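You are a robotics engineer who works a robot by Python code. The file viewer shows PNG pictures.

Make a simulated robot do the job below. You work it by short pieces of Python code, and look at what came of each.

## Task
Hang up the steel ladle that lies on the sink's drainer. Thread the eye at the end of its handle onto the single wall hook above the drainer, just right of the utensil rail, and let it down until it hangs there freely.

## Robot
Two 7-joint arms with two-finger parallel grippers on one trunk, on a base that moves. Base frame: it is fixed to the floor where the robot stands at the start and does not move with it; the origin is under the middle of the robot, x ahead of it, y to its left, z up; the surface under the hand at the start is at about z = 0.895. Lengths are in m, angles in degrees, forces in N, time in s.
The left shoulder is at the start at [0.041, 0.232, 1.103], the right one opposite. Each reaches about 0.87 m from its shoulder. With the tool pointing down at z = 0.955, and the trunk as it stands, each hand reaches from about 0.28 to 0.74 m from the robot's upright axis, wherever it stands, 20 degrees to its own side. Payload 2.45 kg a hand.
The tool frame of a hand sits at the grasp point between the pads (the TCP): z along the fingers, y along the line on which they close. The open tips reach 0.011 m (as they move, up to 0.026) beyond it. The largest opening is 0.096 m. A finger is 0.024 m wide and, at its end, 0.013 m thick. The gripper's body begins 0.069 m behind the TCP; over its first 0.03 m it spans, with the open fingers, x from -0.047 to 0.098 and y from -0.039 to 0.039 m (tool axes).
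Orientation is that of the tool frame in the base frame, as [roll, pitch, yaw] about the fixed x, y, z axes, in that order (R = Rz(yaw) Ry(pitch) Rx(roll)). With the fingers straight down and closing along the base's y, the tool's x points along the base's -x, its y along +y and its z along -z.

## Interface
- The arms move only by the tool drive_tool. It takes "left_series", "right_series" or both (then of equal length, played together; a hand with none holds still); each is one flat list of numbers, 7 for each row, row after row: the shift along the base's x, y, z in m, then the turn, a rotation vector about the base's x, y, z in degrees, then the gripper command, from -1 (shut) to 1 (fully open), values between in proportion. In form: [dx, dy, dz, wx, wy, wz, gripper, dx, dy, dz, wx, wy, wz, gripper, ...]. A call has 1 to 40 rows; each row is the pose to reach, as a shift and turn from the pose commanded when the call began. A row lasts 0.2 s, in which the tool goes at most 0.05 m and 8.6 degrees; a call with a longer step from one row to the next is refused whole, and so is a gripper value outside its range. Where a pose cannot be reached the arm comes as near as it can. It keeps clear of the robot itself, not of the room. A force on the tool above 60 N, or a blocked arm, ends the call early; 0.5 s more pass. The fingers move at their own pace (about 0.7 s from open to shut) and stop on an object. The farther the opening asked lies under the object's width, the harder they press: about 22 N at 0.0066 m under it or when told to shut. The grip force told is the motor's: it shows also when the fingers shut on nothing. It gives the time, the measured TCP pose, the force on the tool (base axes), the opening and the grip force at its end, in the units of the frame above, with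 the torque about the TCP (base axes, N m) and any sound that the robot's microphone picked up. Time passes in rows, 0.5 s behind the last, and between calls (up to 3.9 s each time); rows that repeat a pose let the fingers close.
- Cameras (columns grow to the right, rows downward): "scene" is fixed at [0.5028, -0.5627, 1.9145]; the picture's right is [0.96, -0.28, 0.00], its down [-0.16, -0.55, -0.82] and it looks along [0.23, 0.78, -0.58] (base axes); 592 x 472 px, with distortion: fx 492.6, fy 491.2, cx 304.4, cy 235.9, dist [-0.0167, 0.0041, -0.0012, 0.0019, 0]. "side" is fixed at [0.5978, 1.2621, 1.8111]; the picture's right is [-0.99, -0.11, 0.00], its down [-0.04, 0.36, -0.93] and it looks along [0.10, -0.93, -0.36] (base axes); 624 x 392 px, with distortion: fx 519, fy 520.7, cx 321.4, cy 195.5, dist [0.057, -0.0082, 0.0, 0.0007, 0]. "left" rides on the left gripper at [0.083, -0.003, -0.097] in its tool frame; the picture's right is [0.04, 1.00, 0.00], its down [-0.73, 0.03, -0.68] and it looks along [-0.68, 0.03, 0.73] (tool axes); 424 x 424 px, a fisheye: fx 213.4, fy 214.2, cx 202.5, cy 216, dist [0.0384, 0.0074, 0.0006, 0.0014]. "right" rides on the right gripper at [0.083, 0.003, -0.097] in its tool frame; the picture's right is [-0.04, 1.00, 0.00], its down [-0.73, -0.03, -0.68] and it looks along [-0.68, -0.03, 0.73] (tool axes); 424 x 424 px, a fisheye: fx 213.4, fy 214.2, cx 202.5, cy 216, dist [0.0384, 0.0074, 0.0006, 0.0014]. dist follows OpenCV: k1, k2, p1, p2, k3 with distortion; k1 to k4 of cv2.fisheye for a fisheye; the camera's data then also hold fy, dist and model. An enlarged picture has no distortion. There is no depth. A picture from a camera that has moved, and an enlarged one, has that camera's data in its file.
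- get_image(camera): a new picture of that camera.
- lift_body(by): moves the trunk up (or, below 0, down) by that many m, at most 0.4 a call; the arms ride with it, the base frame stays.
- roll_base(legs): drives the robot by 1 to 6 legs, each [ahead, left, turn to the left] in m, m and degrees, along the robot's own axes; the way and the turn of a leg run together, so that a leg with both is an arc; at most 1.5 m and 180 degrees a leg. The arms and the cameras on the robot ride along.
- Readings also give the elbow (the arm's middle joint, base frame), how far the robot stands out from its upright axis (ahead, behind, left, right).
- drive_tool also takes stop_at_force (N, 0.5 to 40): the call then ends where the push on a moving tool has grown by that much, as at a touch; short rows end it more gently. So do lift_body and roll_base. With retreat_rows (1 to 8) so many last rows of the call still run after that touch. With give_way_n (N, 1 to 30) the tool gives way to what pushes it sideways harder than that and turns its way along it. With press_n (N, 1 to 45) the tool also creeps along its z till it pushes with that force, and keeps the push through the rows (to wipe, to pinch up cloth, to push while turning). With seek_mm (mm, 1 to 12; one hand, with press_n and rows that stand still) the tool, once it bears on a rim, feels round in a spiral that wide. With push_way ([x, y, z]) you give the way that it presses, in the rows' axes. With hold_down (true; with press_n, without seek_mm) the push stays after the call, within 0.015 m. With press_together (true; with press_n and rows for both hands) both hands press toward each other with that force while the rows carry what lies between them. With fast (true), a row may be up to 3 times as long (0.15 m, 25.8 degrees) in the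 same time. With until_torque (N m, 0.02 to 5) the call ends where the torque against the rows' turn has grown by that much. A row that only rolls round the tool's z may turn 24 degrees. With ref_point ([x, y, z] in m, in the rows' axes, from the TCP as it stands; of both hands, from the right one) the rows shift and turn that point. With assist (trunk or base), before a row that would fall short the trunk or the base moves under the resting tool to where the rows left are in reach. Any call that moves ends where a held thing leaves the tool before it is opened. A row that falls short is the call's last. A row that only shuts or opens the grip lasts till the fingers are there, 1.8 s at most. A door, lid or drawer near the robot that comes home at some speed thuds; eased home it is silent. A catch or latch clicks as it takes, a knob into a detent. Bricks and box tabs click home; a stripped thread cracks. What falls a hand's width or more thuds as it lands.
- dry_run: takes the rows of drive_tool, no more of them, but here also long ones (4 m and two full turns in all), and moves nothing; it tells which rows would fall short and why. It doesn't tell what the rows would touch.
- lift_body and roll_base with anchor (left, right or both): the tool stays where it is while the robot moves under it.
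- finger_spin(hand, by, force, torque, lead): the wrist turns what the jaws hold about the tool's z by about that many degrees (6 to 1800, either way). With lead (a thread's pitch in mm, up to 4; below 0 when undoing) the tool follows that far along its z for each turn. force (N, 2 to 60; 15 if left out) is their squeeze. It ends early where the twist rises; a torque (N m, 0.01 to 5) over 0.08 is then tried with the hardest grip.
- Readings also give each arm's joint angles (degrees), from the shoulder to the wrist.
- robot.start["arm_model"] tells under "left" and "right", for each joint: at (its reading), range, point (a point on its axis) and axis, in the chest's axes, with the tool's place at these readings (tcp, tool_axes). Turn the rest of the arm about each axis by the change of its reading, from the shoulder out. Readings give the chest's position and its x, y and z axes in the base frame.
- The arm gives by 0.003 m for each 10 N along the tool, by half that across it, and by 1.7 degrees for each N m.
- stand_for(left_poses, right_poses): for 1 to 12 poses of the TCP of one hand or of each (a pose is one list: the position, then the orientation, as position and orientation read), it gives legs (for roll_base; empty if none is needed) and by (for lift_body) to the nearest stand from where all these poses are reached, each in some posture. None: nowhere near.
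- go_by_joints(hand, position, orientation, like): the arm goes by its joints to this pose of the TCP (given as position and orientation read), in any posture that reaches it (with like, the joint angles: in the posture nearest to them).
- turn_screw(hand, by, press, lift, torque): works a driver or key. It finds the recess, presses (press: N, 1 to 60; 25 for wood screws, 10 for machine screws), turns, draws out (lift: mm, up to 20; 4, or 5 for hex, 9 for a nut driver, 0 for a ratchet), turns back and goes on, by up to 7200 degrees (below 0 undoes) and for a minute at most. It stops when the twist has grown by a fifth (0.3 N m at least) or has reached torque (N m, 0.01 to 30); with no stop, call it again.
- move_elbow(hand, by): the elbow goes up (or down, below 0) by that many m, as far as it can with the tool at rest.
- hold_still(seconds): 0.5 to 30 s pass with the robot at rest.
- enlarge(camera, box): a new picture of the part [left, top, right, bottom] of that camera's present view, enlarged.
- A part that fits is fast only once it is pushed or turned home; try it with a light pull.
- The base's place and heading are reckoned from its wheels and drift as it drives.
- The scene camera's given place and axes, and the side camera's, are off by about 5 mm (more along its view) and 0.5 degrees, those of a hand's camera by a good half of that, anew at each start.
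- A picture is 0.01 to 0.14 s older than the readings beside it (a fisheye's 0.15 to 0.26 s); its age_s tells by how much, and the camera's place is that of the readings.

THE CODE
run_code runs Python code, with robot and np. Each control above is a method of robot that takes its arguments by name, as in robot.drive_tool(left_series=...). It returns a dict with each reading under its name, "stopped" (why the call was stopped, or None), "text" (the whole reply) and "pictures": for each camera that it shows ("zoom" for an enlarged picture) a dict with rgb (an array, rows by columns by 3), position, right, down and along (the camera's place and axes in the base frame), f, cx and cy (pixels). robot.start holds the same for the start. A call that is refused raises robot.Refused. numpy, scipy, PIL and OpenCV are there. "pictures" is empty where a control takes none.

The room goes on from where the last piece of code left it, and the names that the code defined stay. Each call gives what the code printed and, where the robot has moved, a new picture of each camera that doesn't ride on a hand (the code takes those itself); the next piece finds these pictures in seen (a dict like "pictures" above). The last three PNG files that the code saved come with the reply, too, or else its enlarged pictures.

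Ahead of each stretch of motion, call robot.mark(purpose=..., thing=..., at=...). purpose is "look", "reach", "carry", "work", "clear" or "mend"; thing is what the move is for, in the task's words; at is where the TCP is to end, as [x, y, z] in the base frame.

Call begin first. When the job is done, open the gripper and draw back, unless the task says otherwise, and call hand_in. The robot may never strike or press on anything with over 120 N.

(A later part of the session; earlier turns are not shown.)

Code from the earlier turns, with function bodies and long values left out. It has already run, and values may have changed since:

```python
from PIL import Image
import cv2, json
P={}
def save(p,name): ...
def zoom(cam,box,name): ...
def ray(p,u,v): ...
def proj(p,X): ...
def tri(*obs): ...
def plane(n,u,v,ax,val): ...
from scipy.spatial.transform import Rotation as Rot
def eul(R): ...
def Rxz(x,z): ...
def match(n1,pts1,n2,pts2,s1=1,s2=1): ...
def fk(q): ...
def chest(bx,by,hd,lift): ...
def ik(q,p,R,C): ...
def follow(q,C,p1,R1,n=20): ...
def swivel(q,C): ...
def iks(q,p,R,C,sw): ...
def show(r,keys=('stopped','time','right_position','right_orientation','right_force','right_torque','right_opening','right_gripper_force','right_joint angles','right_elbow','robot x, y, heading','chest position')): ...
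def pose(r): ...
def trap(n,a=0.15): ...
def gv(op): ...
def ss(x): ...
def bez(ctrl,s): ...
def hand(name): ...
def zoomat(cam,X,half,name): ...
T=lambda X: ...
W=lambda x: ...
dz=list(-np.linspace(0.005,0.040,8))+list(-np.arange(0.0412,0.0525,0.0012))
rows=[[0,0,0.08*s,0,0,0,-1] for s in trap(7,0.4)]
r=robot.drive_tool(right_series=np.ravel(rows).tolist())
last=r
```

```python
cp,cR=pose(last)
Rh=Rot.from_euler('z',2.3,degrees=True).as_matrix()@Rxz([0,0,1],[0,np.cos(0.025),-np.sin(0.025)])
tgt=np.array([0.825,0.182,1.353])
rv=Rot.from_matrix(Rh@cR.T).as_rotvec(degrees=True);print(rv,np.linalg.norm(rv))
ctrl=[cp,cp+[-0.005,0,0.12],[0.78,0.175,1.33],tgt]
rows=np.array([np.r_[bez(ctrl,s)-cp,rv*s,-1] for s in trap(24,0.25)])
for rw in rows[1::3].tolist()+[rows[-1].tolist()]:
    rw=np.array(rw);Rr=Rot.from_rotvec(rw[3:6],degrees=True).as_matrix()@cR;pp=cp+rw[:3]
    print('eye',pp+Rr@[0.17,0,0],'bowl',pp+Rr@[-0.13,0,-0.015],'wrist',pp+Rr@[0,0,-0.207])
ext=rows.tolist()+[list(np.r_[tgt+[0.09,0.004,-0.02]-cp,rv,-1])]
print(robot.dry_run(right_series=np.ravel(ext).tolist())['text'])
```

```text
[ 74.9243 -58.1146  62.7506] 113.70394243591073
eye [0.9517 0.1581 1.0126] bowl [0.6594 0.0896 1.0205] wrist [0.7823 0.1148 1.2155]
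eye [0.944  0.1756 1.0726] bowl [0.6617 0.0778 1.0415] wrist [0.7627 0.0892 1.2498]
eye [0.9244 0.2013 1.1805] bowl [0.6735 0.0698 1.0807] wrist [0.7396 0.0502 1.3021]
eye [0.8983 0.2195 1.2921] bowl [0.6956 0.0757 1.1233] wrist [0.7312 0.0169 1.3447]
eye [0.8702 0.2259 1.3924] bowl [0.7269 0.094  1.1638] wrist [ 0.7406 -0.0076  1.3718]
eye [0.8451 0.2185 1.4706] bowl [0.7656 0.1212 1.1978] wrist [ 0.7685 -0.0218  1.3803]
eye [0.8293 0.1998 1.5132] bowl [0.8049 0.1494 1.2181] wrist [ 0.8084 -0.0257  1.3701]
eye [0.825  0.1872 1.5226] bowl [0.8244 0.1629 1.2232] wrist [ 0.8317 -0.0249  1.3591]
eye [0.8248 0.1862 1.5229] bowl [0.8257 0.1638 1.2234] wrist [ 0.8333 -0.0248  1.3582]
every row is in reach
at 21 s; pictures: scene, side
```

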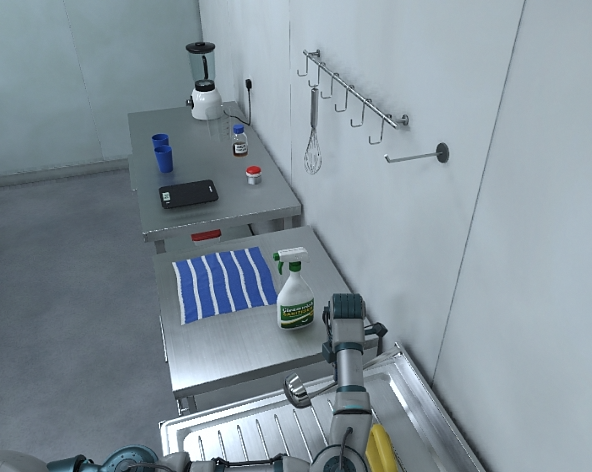

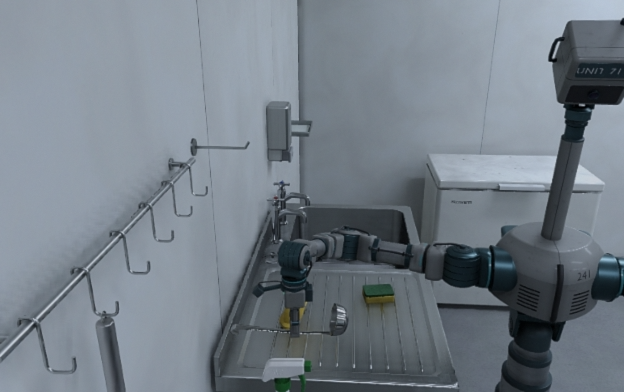

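```python
r=robot.drive_tool(right_series=rows.ravel().tolist()); show(r); last=r; rpre=r
hand('h5')
zoomat('side',[0.86,0.187,1.5],36,'si5');zoomat('scene',[0.86,0.187,1.5],36,'sc5');
def up(n,k=2): Image.fromarray(P[n]['rgb']).resize((P[n]['rgb'].shape[1]*k,P[n]['rgb'].shape[0]*k),Image.LANCZOS).save(n+'.png')
up('si5');up('sc5')
```

```text
stopped None
time 25.8
right_position [0.8231, 0.1833, 1.3524]
right_orientation [-172.4, -88.6, 84.9]
right_force [0.9, 0.5, -1.1]
right_torque [-0.02, 0.01, 0.02]
right_opening 0.0129
right_gripper_force 21.9
right_joint angles [116.7, 101.3, -49.4, 76.5, -67.8, 69.1, -25.7]
right_elbow [0.6825, -0.142, 1.1063]
robot x, y, heading [0.1043, -0.112, 87.7]
chest position [0.108, -0.0881, 1.1045]
si5 (388, 624, 3) {'position': array([0.5978, 1.2621, 1.8111]), 'right': array([-0.9939, -0.1106,  0.    ]), 'down': array([-0.0398,  0.3573, -0.9331]), 'along': array([ 0.1032, -0.9274, -0.3595]), 'f': 4494.9, 'cx': 877.4, 'cy': 608.0, 'age_s': 0.065}
sc5 (476, 592, 3) {'position': array([ 0.5028, -0.5628,  1.9145]), 'right': array([ 0.9601, -0.2797,  0.    ]), 'down': array([-0.1612, -0.5534, -0.8172]), 'along': array([ 0.2285,  0.7846, -0.5764]), 'f': 4032.8, 'cx': -289.8, 'cy': 836.5, 'age_s': 0.115}
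at 26 s; pictures: scene, side, h5.png, si5.png, sc5.png
```

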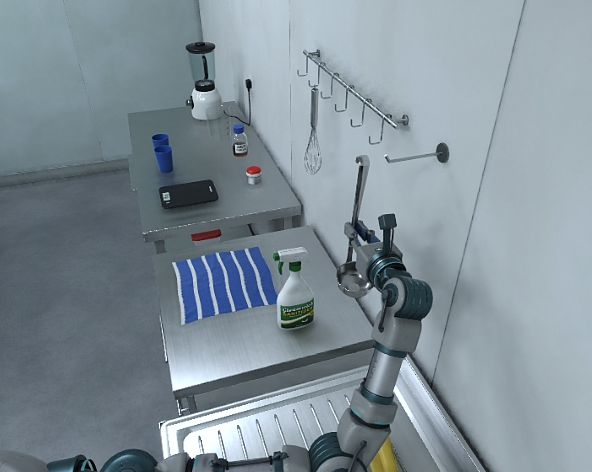

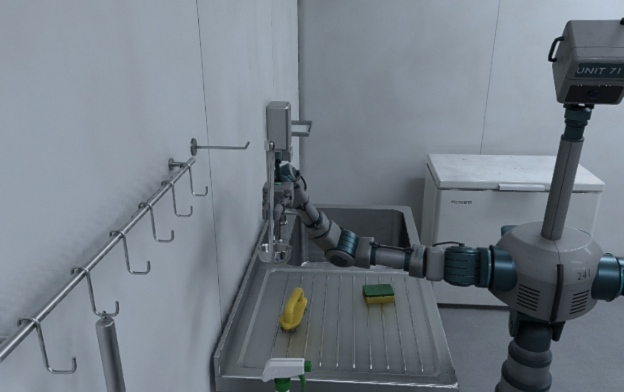

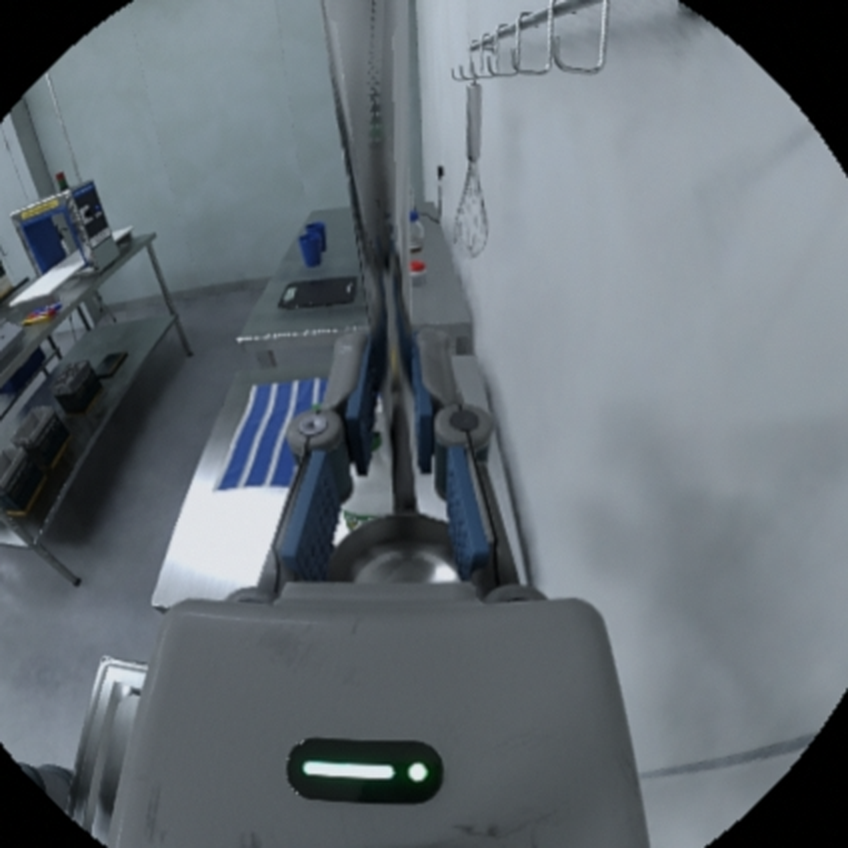

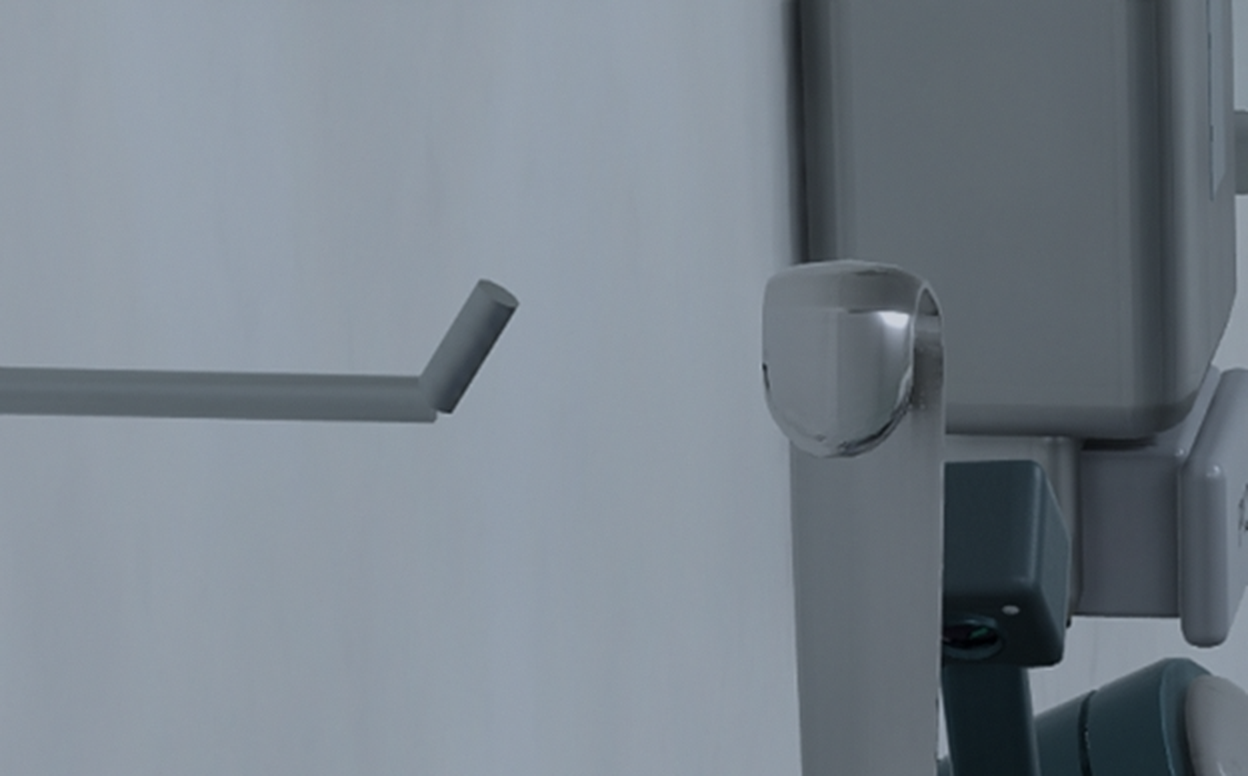

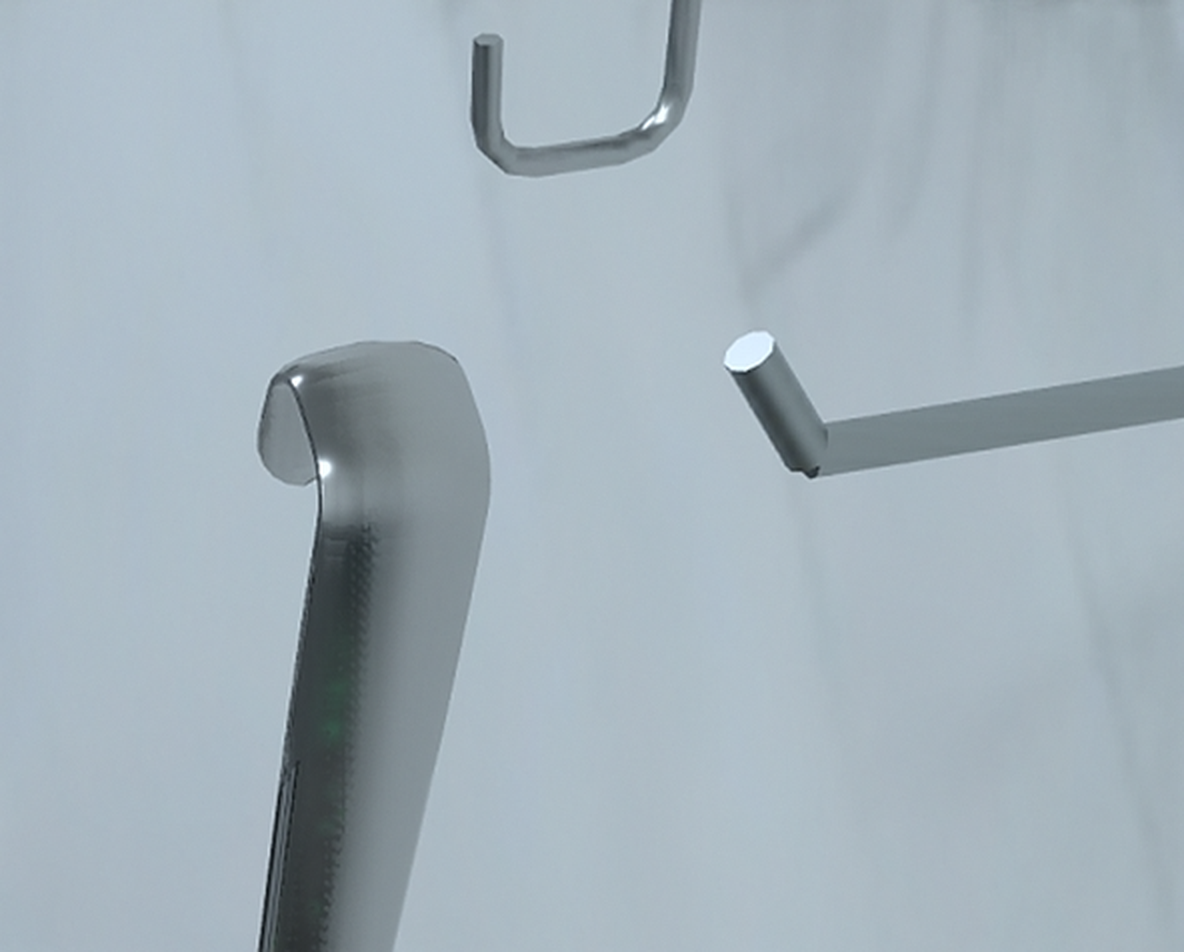

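```python
t2=lambda a,b:tri(('sc5',a[0]/2,a[1]/2),('si5',b[0]/2,b[1]/2))
tip=t2((750,352),(499,293));bend=t2((815,450),(433,399));print('tip',tip,'\nbend',bend)
print('apex',t2((284,376),(927,286)))
print('curl tip',t2((310,484),(835,457)))
m=match('sc5',[(262,940),(288,750),(305,620),(318,530),(319,480),(311,435),(298,398)],'si5',[(934,900),(938,776),(941,650),(944,430),(943,330),(937,300),(927,286)],2,2)
for a in m:print('near edge -x',a)
m=match('sc5',[(393,950),(440,720),(465,610),(490,490)],'si5',[(806,900),(802,776),(794,600),(790,440),(790,330)],2,2)
for a in m:print('near edge +x',a)
m=match('sc5',[(272,385),(262,415),(258,445),(268,472)],'si5',[(927,286),(918,297),(914,340),(910,395),(885,438),(835,457)],2,2)
for a in m:print('far edge -x',a)
zoomat('side',[0.832,0.187,1.51],16,'si6');zoomat('scene',[0.832,0.187,1.51],16,'sc6');zoomat('scene',[0.83,0.17,1.36],100,'sc7');
```

```text
tip (array([0.8768, 0.1885, 1.5131]), [array([ 0.4, -0. ,  0.4]), array([-0.4,  0. , -0.4])]) 
bend (array([0.8861, 0.1888, 1.4992]), [array([ 0.6, -0. ,  0.6]), array([-0.6,  0. , -0.6])])
apex (array([0.8215, 0.1912, 1.5164]), [array([ 0.5, -0. ,  0.4]), array([-0.5,  0. , -0.4])])
curl tip (array([0.831 , 0.2026, 1.4968]), [array([-0.,  0., -0.]), array([ 0., -0.,  0.])])
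near edge -x (np.float64(0.0), array([0.8227, 0.188 , 1.4466]))
near edge -x (np.float64(0.0), array([0.8221, 0.1829, 1.4742]))
near edge -x (np.float64(0.0), array([0.8218, 0.18  , 1.4922]))
near edge -x (np.float64(0.0), array([0.8219, 0.1784, 1.5041]))
near edge -x (np.float64(0.0), array([0.822 , 0.1794, 1.5097]))
near edge -x (np.float64(0.0), array([0.8223, 0.1832, 1.5133]))
near edge -x (np.float64(0.5), array([0.822 , 0.1878, 1.5153]))
near edge +x (np.float64(0.0), array([0.8398, 0.1893, 1.4418]))
near edge +x (np.float64(0.0), array([0.841 , 0.184 , 1.4746]))
near edge +x (np.float64(0.0), array([0.8415, 0.1808, 1.4902]))
near edge +x (np.float64(0.28284271247461906), array([0.8418, 0.178 , 1.5062]))
far edge -x (np.float64(0.0), array([0.8217, 0.1934, 1.5147]))
far edge -x (np.float64(0.0), array([0.8218, 0.1961, 1.5098]))
far edge -x (np.float64(0.0), array([0.8221, 0.1973, 1.5055]))
far edge -x (np.float64(0.0), array([0.8227, 0.1953, 1.503 ]))
si6 (388, 624, 3) {'position': array([0.5978, 1.2621, 1.8111]), 'right': array([-0.9939, -0.1106,  0.    ]), 'down': array([-0.0398,  0.3573, -0.9331]), 'along': array([ 0.1032, -0.9274, -0.3595]), 'f': 8208.8, 'cx': 1140.3, 'cy': 1021.2, 'age_s': 0.065}
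sc6 (476, 592, 3) {'position': array([ 0.5028, -0.5628,  1.9145]), 'right': array([ 0.9601, -0.2797,  0.    ]), 'down': array([-0.1612, -0.5534, -0.8172]), 'along': array([ 0.2285,  0.7846, -0.5764]), 'f': 7488.1, 'cx': -579.2, 'cy': 1395.0, 'age_s': 0.115}
sc7 (476, 592, 3) {'position': array([ 0.5028, -0.5628,  1.9145]), 'right': array([ 0.9601, -0.2797,  0.    ]), 'down': array([-0.1612, -0.5534, -0.8172]), 'along': array([ 0.2285,  0.7846, -0.5764]), 'f': 1457.1, 'cx': 134.4, 'cy': 246.4, 'age_s': 0.115}
at 26 s; pictures: si6.png, sc6.png, sc7.png
```

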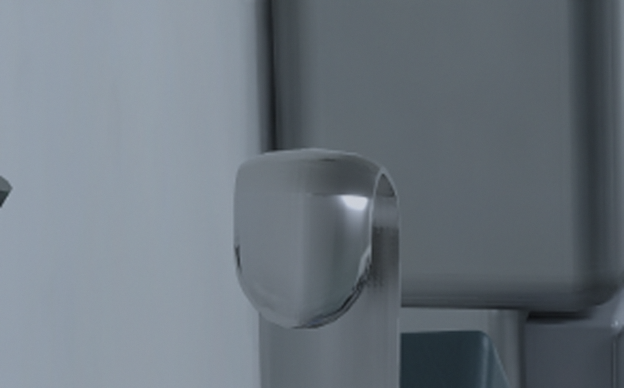

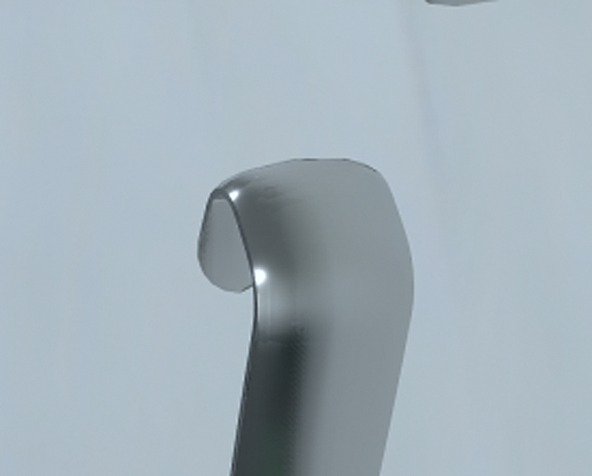

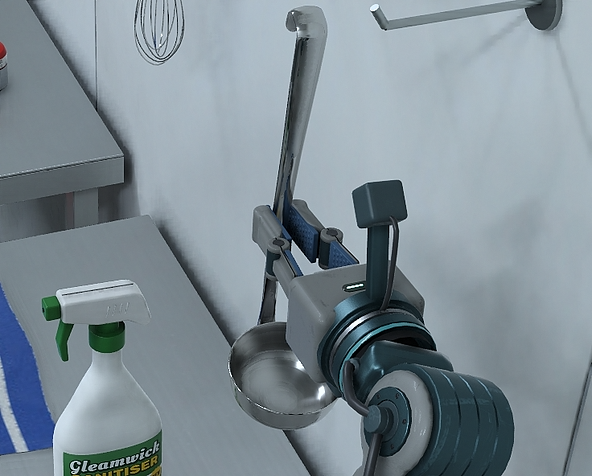

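```python
robot.mark(purpose='carry',thing="ladle's eye onto the wall hook",at=[0.911,0.184,1.338])
rows=[[0.045*s,-0.001*ss(s/0.5),0.0042*ss(s/0.5),0,0,0,-1] for s in trap(11,0.2)]
r=robot.drive_tool(right_series=np.ravel(rows).tolist(),stop_at_force=2.5); show(r); last=r
zoomat('side',[0.885,0.187,1.5],30,'si8');zoomat('scene',[0.885,0.187,1.5],30,'sc8');up('si8');up('sc8')
```

```text
stopped None
time 28.9
right_position [0.8678, 0.1822, 1.3566]
right_orientation [-171.2, -88.5, 83.5]
right_force [0.6, 0.5, -2.3]
right_torque [0.01, 0.02, -0.03]
right_opening 0.0129
right_gripper_force 22.0
right_joint angles [116.9, 94.1, -42.3, 62.0, -73.0, 76.9, -33.0]
right_elbow [0.6797, -0.104, 1.1227]
robot x, y, heading [0.1043, -0.112, 87.7]
chest position [0.1082, -0.088, 1.1045]
si8 (388, 624, 3) {'position': array([0.5978, 1.2621, 1.8111]), 'right': array([-0.9939, -0.1106,  0.    ]), 'down': array([-0.0398,  0.3573, -0.9331]), 'along': array([ 0.1032, -0.9274, -0.3595]), 'f': 5315.7, 'cx': 1093.3, 'cy': 688.4, 'age_s': 0.07}
sc8 (476, 592, 3) {'position': array([ 0.5028, -0.5628,  1.9145]), 'right': array([ 0.9601, -0.2797,  0.    ]), 'down': array([-0.1612, -0.5534, -0.8172]), 'along': array([ 0.2285,  0.7846, -0.5764]), 'f': 4858.3, 'cx': -537.8, 'cy': 978.2, 'age_s': 0.12}
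at 29 s; pictures: scene, side, si8.png, sc8.png
```

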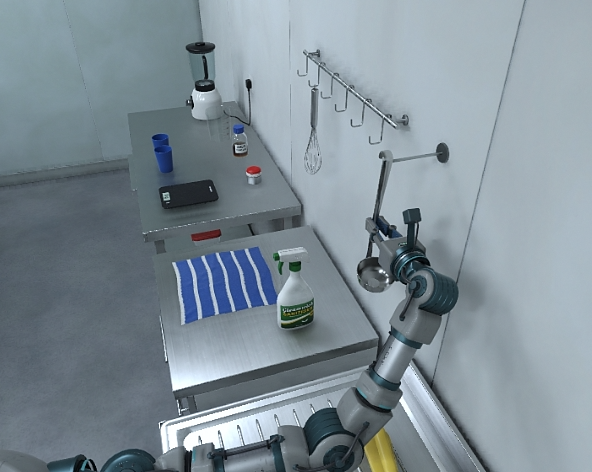

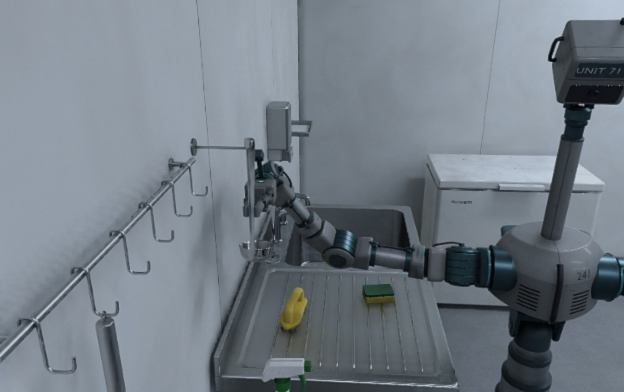

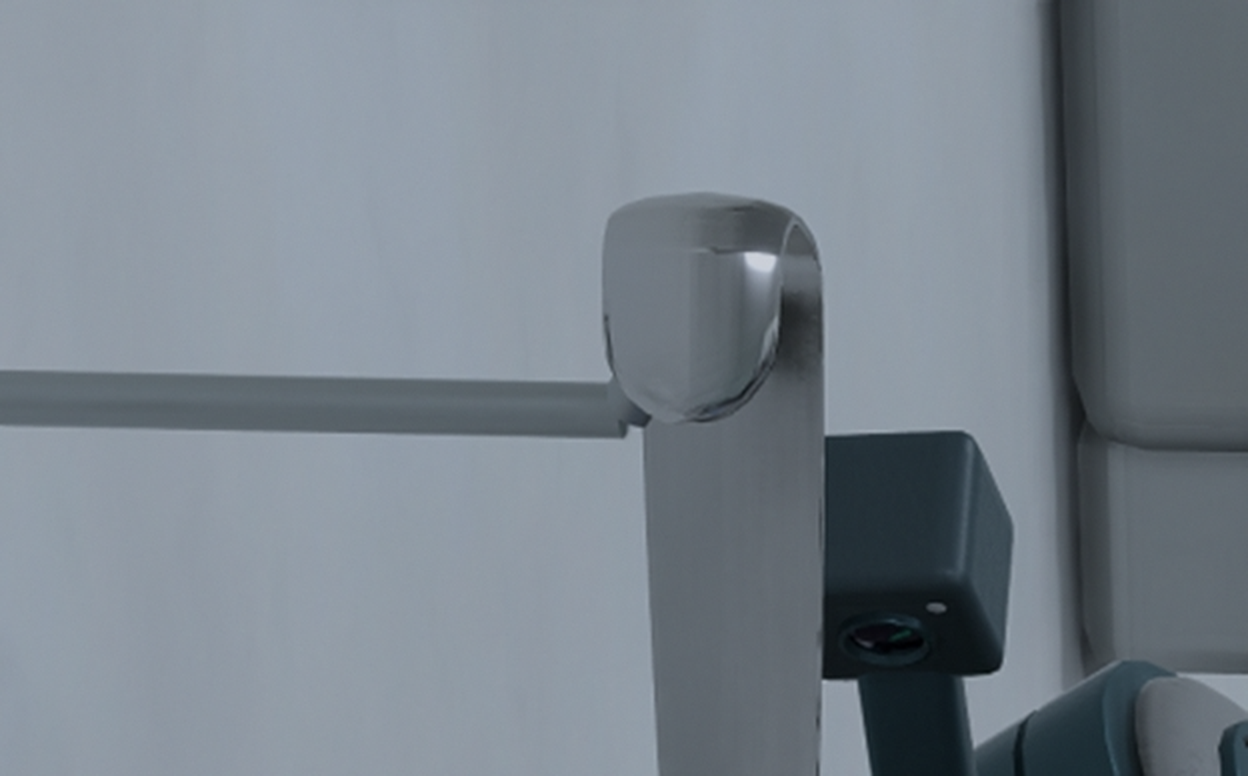

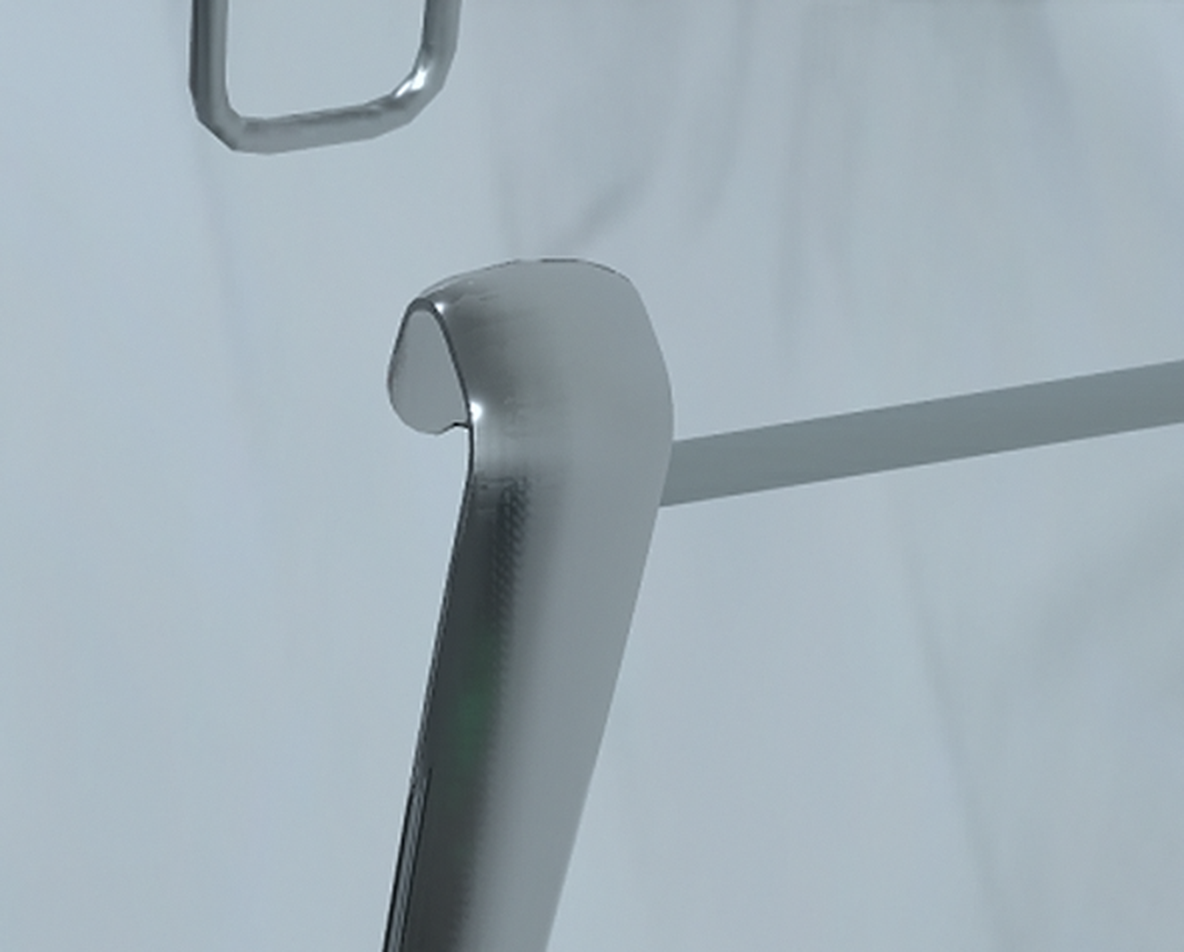

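```python
print('apex',tri(('sc8',422/2,300/2),('si8',797/2,220/2)))
rows=[[0.043*s,0.002*s,-0.012*ss((s-0.4)/0.6),0,0,0,-1] for s in trap(11,0.2)]
rows+=[[0.043,0.002,-z,0,0,0,-1] for z in np.arange(0.0128,0.0235,0.0008)]
r=robot.drive_tool(right_series=np.ravel(rows).tolist(),stop_at_force=1.8); show(r); last=r
hand('h9')
zoomat('side',[0.91,0.187,1.495],32,'si9');zoomat('scene',[0.91,0.187,1.495],32,'sc9');up('si9');up('sc9')
```

```text
apex (array([0.8659, 0.1893, 1.5208]), [array([ 0.4, -0. ,  0.4]), array([-0.4,  0. , -0.4])])
stopped stopped in row 19 (right hand): the force on the tool changed by as much as was asked; the commanded pose now lies on the row's line, as far along as the tool got
time 33.4
right_position [0.91, 0.1847, 1.3404]
right_orientation [-170.6, -88.4, 83.1]
right_force [-0.5, 0.5, 0.4]
right_torque [0.02, -0.01, 0.01]
right_opening 0.0129
right_gripper_force 21.9
right_joint angles [119.7, 87.6, -36.7, 47.2, -80.4, 83.2, -42.6]
right_elbow [0.6821, -0.0732, 1.1385]
robot x, y, heading [0.1043, -0.112, 87.7]
chest position [0.108, -0.088, 1.1045]
si9 (388, 624, 3) {'position': array([0.5978, 1.2621, 1.8111]), 'right': array([-0.9939, -0.1106,  0.    ]), 'down': array([-0.0398,  0.3573, -0.9331]), 'along': array([ 0.1032, -0.9274, -0.3595]), 'f': 5057.9, 'cx': 1161.7, 'cy': 644.9, 'age_s': 0.096}
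sc9 (476, 592, 3) {'position': array([ 0.5028, -0.5628,  1.9145]), 'right': array([ 0.9601, -0.2797,  0.    ]), 'down': array([-0.1612, -0.5534, -0.8172]), 'along': array([ 0.2285,  0.7846, -0.5764]), 'f': 4556.2, 'cx': -596.8, 'cy': 918.5, 'age_s': 0.079}
at 33 s; pictures: scene, side, h9.png, si9.png, sc9.png
```

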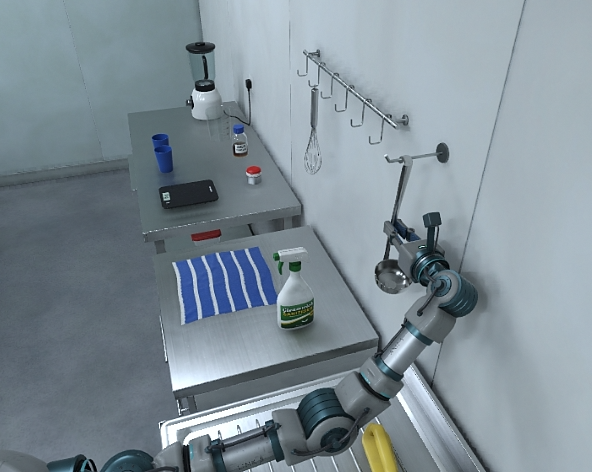

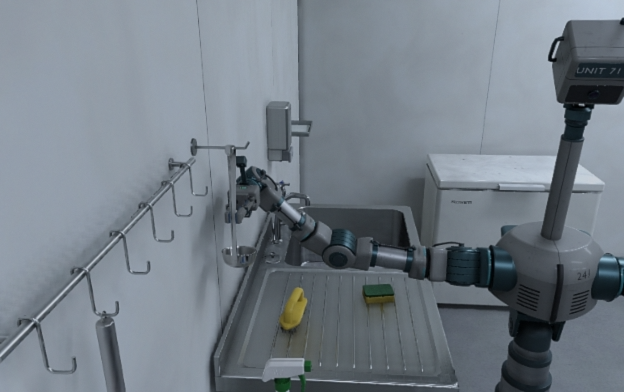

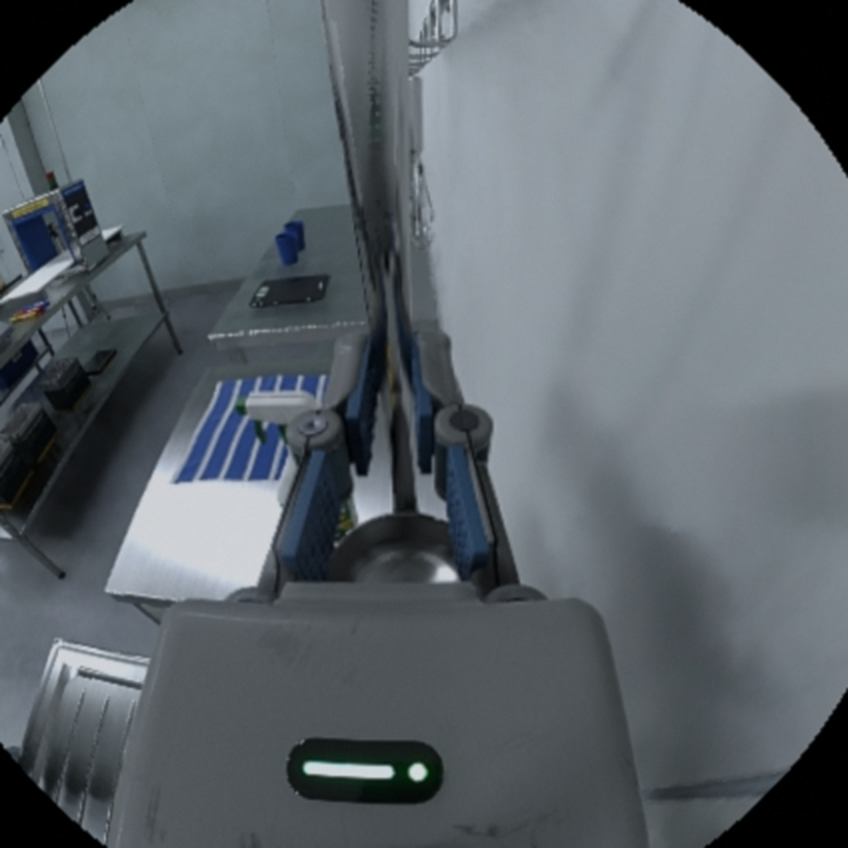

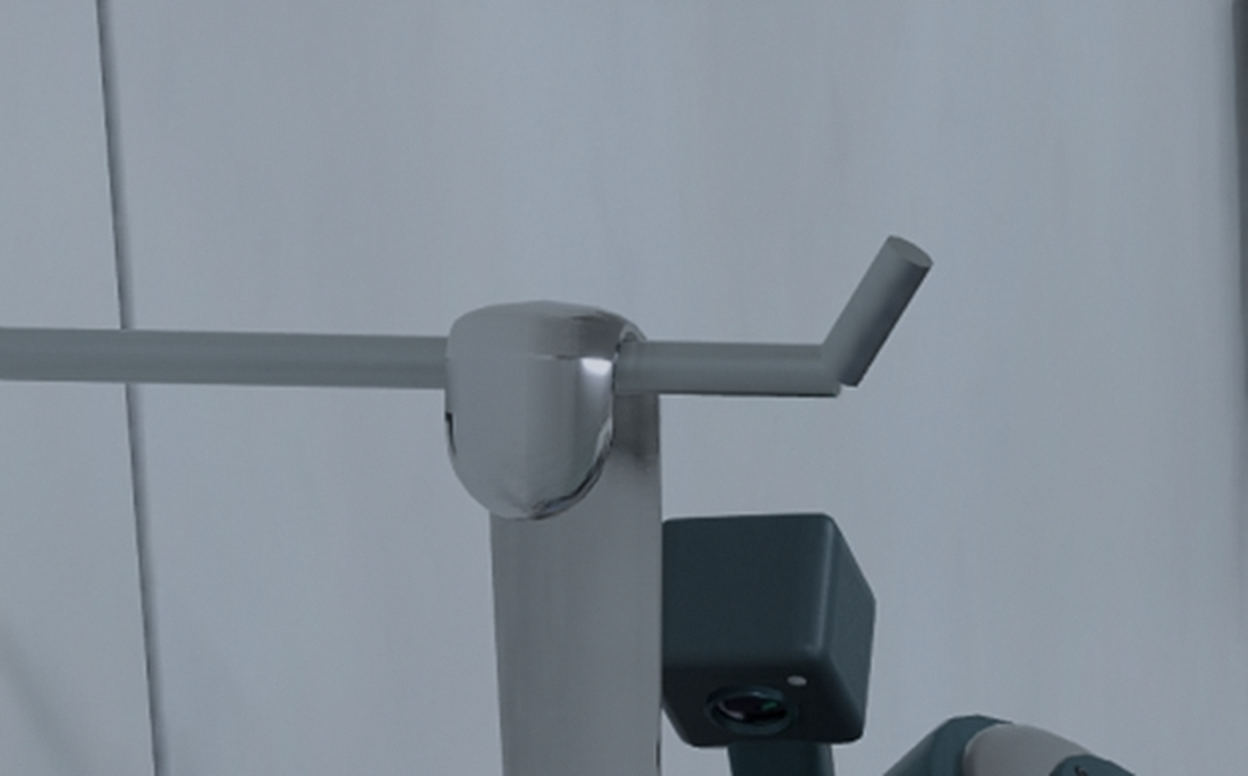

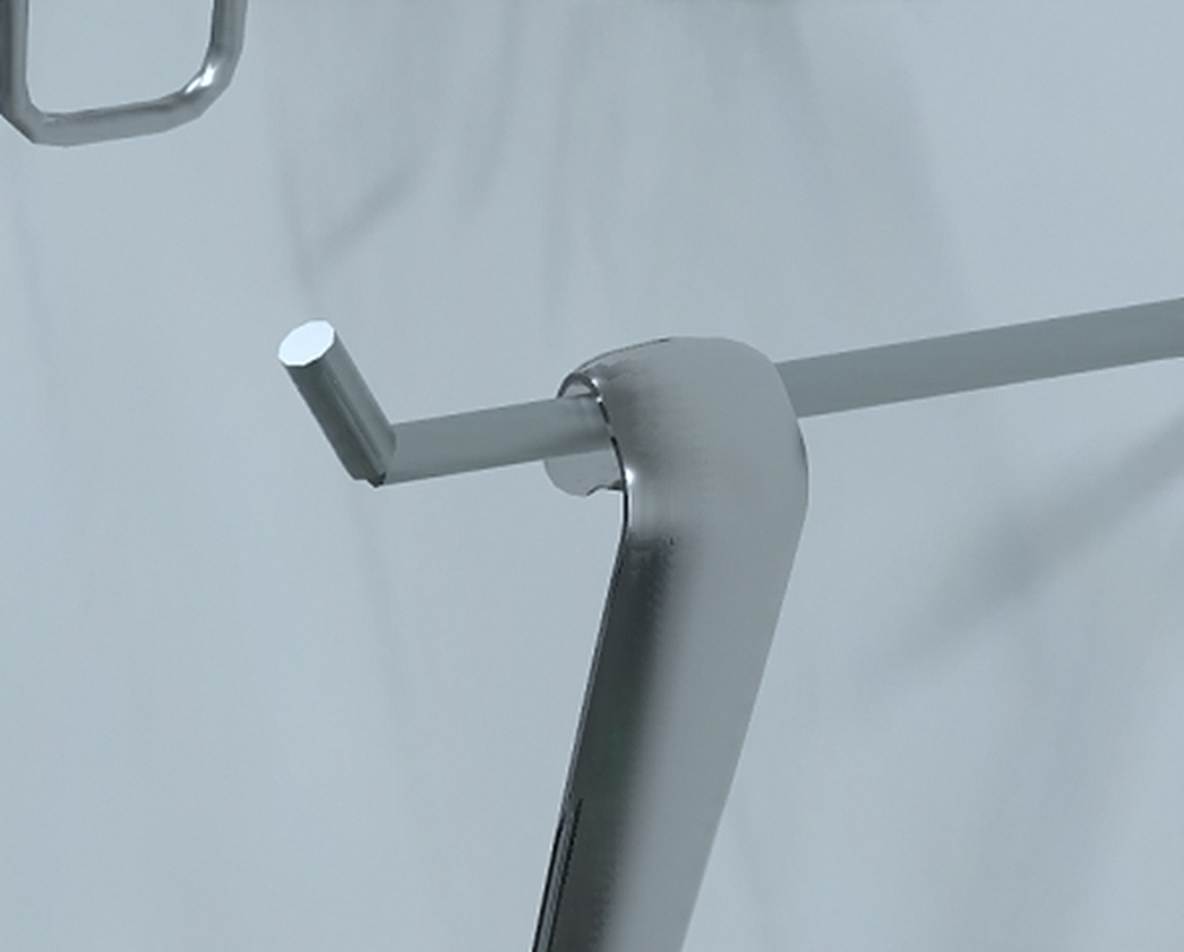

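```python
cp,cR=pose(last)
ctrl=[[0,0,0],[0.003,-0.08,0],[-0.03,-0.13,0],[-0.13,-0.15,-0.01]]
g=gv(0.045)
rows=[[0,0,0,0,0,0,gv(0.022)],[0,0,0,0,0,0,g]]+[list(bez(ctrl,s))+[0,0,0,g+(1-g)*ss((s-0.5)/0.4)] for s in trap(13,0.3)]
t=robot.dry_run(right_series=np.ravel(rows).tolist())['text'];print(t)
if 'every row is in reach' in t:
    robot.mark(purpose='clear',thing='steel ladle',at=(cp+ctrl[-1]).tolist())
    r=robot.drive_tool(right_series=np.ravel(rows).tolist()); print(r['text']); last=r
    zoomat('side',[0.91,0.187,1.36],120,'si10');zoomat('scene',[0.91,0.187,1.36],105,'sc10');zoomat('scene',[0.91,0.187,1.495],32,'sc11')
```

```text
every row is in reach
time: 37.3
left_position: [-0.1564, 0.3122, 0.9976]
left_orientation: [180.0, -0.2, -92.0]
left_force: [-0.1, 0.8, 0.4]
left_torque: [-0.02, 0.02, 0.0]
left_opening: 0.0959
left_gripper_force: 0.0
left_joint angles: [81.0, 58.1, -52.7, 119.2, 95.3, -115.2, 59.7]
left_elbow: [-0.3978, 0.148, 1.0671]
right_position: [0.7805, 0.0339, 1.3301]
right_orientation: [-163.4, -88.4, 75.4]
right_force: [0.1, 0.2, 0.6]
right_torque: [0.02, 0.02, 0.0]
right_opening: 0.0961
right_gripper_force: 0.1
right_joint angles: [128.6, 115.8, -46.3, 89.1, -64.3, 83.1, -19.8]
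right_elbow: [0.6539, -0.213, 1.0532]
right joints allow a turn about the tool's z of: [230.0, -150.0]
trunk travel left (down, up): [-0.272, 0.295]
robot x, y, heading: [0.1043, -0.112, 87.7]
stands out: [0.465, 0.31, 0.588, 0.741]
chest position: [0.1075, -0.089, 1.1044]
chest axes: [[0.0371, 0.9939, -0.1037], [-0.9993, 0.0375, 0.0015], [0.0054, 0.1035, 0.9946]]
si10 (388, 624, 3) {'position': array([0.5978, 1.2621, 1.8111]), 'right': array([-0.9939, -0.1106,  0.    ]), 'down': array([-0.0398,  0.3573, -0.9331]), 'along': array([ 0.1032, -0.9274, -0.3595]), 'f': 1341.8, 'cx': 528.1, 'cy': 168.5, 'age_s': 0.11}
sc10 (476, 592, 3) {'position': array([ 0.5028, -0.5628,  1.9145]), 'right': array([ 0.9601, -0.2797,  0.    ]), 'down': array([-0.1612, -0.5534, -0.8172]), 'along': array([ 0.2285,  0.7846, -0.5764]), 'f': 1387.8, 'cx': 46.2, 'cy': 277.0, 'age_s': 0.093}
sc11 (476, 592, 3) {'position': array([ 0.5028, -0.5628,  1.9145]), 'right': array([ 0.9601, -0.2797,  0.    ]), 'down': array([-0.1612, -0.5534, -0.8172]), 'along': array([ 0.2285,  0.7846, -0.5764]), 'f': 4556.2, 'cx': -596.8, 'cy': 918.5, 'age_s': 0.093}
at 37 s; pictures: scene, side, si10.png, sc10.png, sc11.png
```

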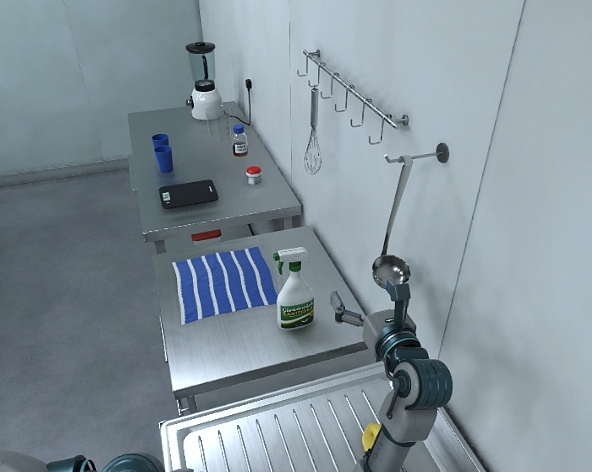

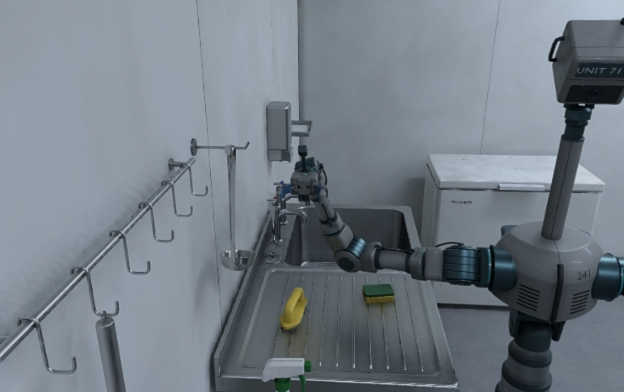

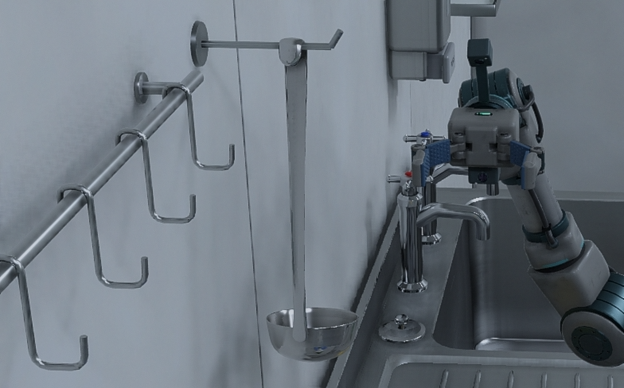

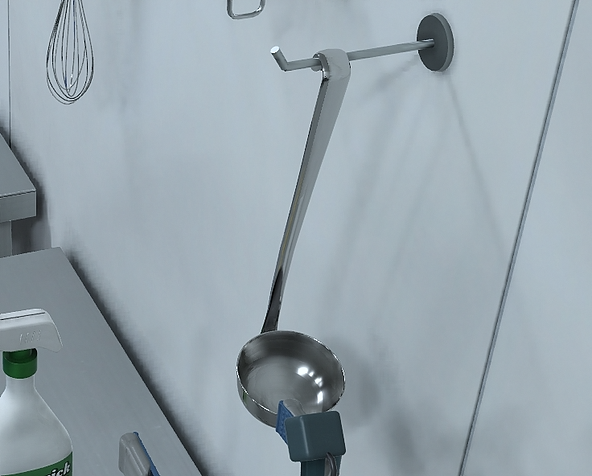

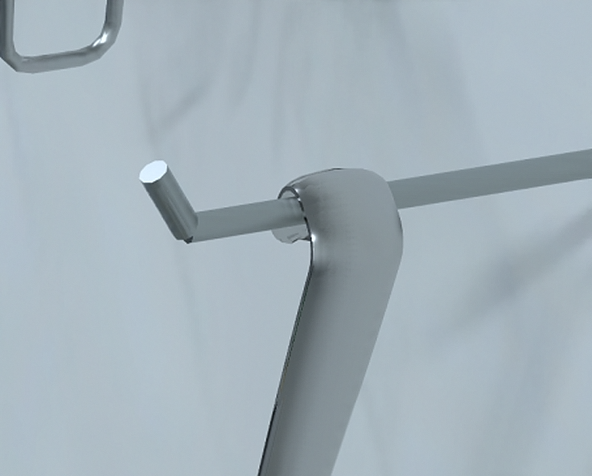

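```python
zoomat('scene',[0.91,0.187,1.36],105,'sc12');zoomat('side',[0.91,0.187,1.36],120,'si12');hand('h12')
print(robot.get_image(camera='scene').get('time'))
def shift(a,b,box):
    x0,y0,x1,y1=box;t=P[a]['rgb'][y0:y1,x0:x1]
    m=cv2.matchTemplate(P[b]['rgb'],t,cv2.TM_CCOEFF_NORMED);_,v,_,l=cv2.minMaxLoc(m);return l[0]-x0,l[1]-y0,round(v,3)
print(shift('sc10','sc12',(230,310,350,395)),shift('si10','si12',(262,295,360,365)))
```

```text
sc12 (476, 592, 3) {'position': array([ 0.5028, -0.5628,  1.9145]), 'right': array([ 0.9601, -0.2797,  0.    ]), 'down': array([-0.1612, -0.5534, -0.8172]), 'along': array([ 0.2285,  0.7846, -0.5764]), 'f': 1387.8, 'cx': 46.2, 'cy': 277.0, 'age_s': 0.093}
si12 (388, 624, 3) {'position': array([0.5978, 1.2621, 1.8111]), 'right': array([-0.9939, -0.1106,  0.    ]), 'down': array([-0.0398,  0.3573, -0.9331]), 'along': array([ 0.1032, -0.9274, -0.3595]), 'f': 1341.8, 'cx': 528.1, 'cy': 168.5, 'age_s': 0.11}
None
(0, 0, 1.0) (0, 0, 0.999)
at 37 s; pictures: sc12.png, si12.png, h12.png
```

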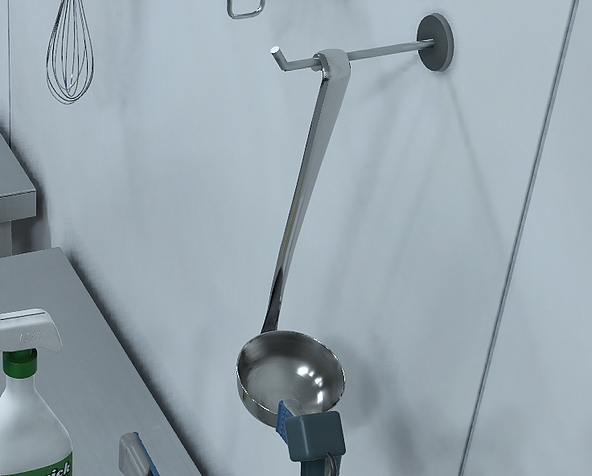

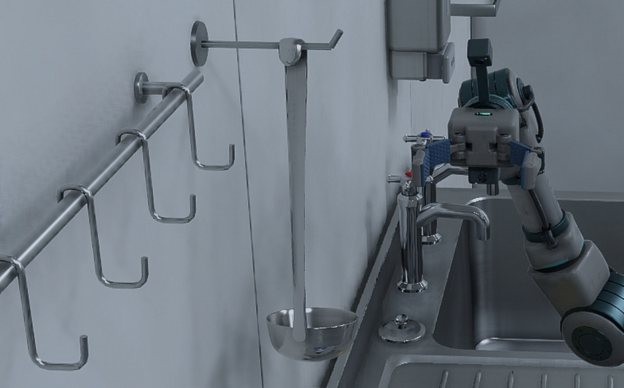

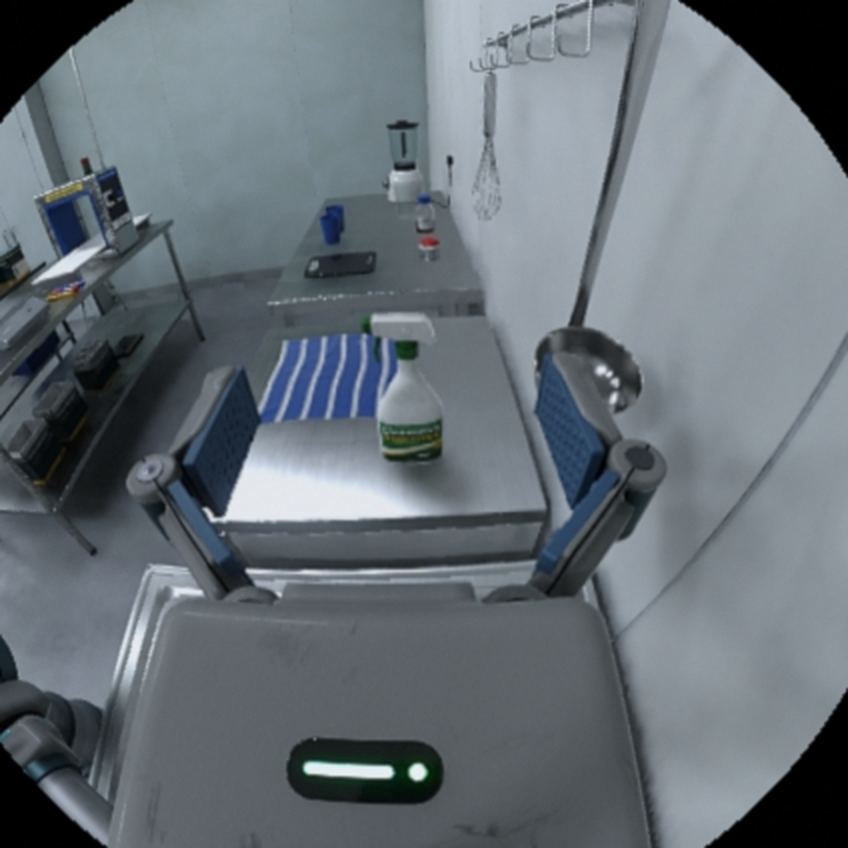

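```python
prev='sc12'
for i,s in enumerate([2.0,0.5,0.7]):
    r=robot.hold_still(seconds=s); n='sc13_%d'%i
    zoomat('scene',[0.91,0.187,1.36],105,n); print(r['time'],r['stopped'],shift('sc12',n,(230,310,350,395)))
```

```text
sc13_0 (476, 592, 3) {'position': array([ 0.5028, -0.5628,  1.9145]), 'right': array([ 0.9601, -0.2797,  0.    ]), 'down': array([-0.1612, -0.5534, -0.8172]), 'along': array([ 0.2285,  0.7846, -0.5764]), 'f': 1387.8, 'cx': 46.2, 'cy': 277.0, 'age_s': 0.091}
39.3 None (0, 0, 1.0)
sc13_1 (476, 592, 3) {'position': array([ 0.5028, -0.5628,  1.9145]), 'right': array([ 0.9601, -0.2797,  0.    ]), 'down': array([-0.1612, -0.5534, -0.8172]), 'along': array([ 0.2285,  0.7846, -0.5764]), 'f': 1387.8, 'cx': 46.2, 'cy': 277.0, 'age_s': 0.067}
39.8 None (0, 0, 1.0)
sc13_2 (476, 592, 3) {'position': array([ 0.5028, -0.5628,  1.9145]), 'right': array([ 0.9601, -0.2797,  0.    ]), 'down': array([-0.1612, -0.5534, -0.8172]), 'along': array([ 0.2285,  0.7846, -0.5764]), 'f': 1387.8, 'cx': 46.2, 'cy': 277.0, 'age_s': 0.1}
40.5 None (0, 0, 1.0)
at 41 s; pictures: scene, side, sc13_0.png, sc13_1.png, sc13_2.png
```

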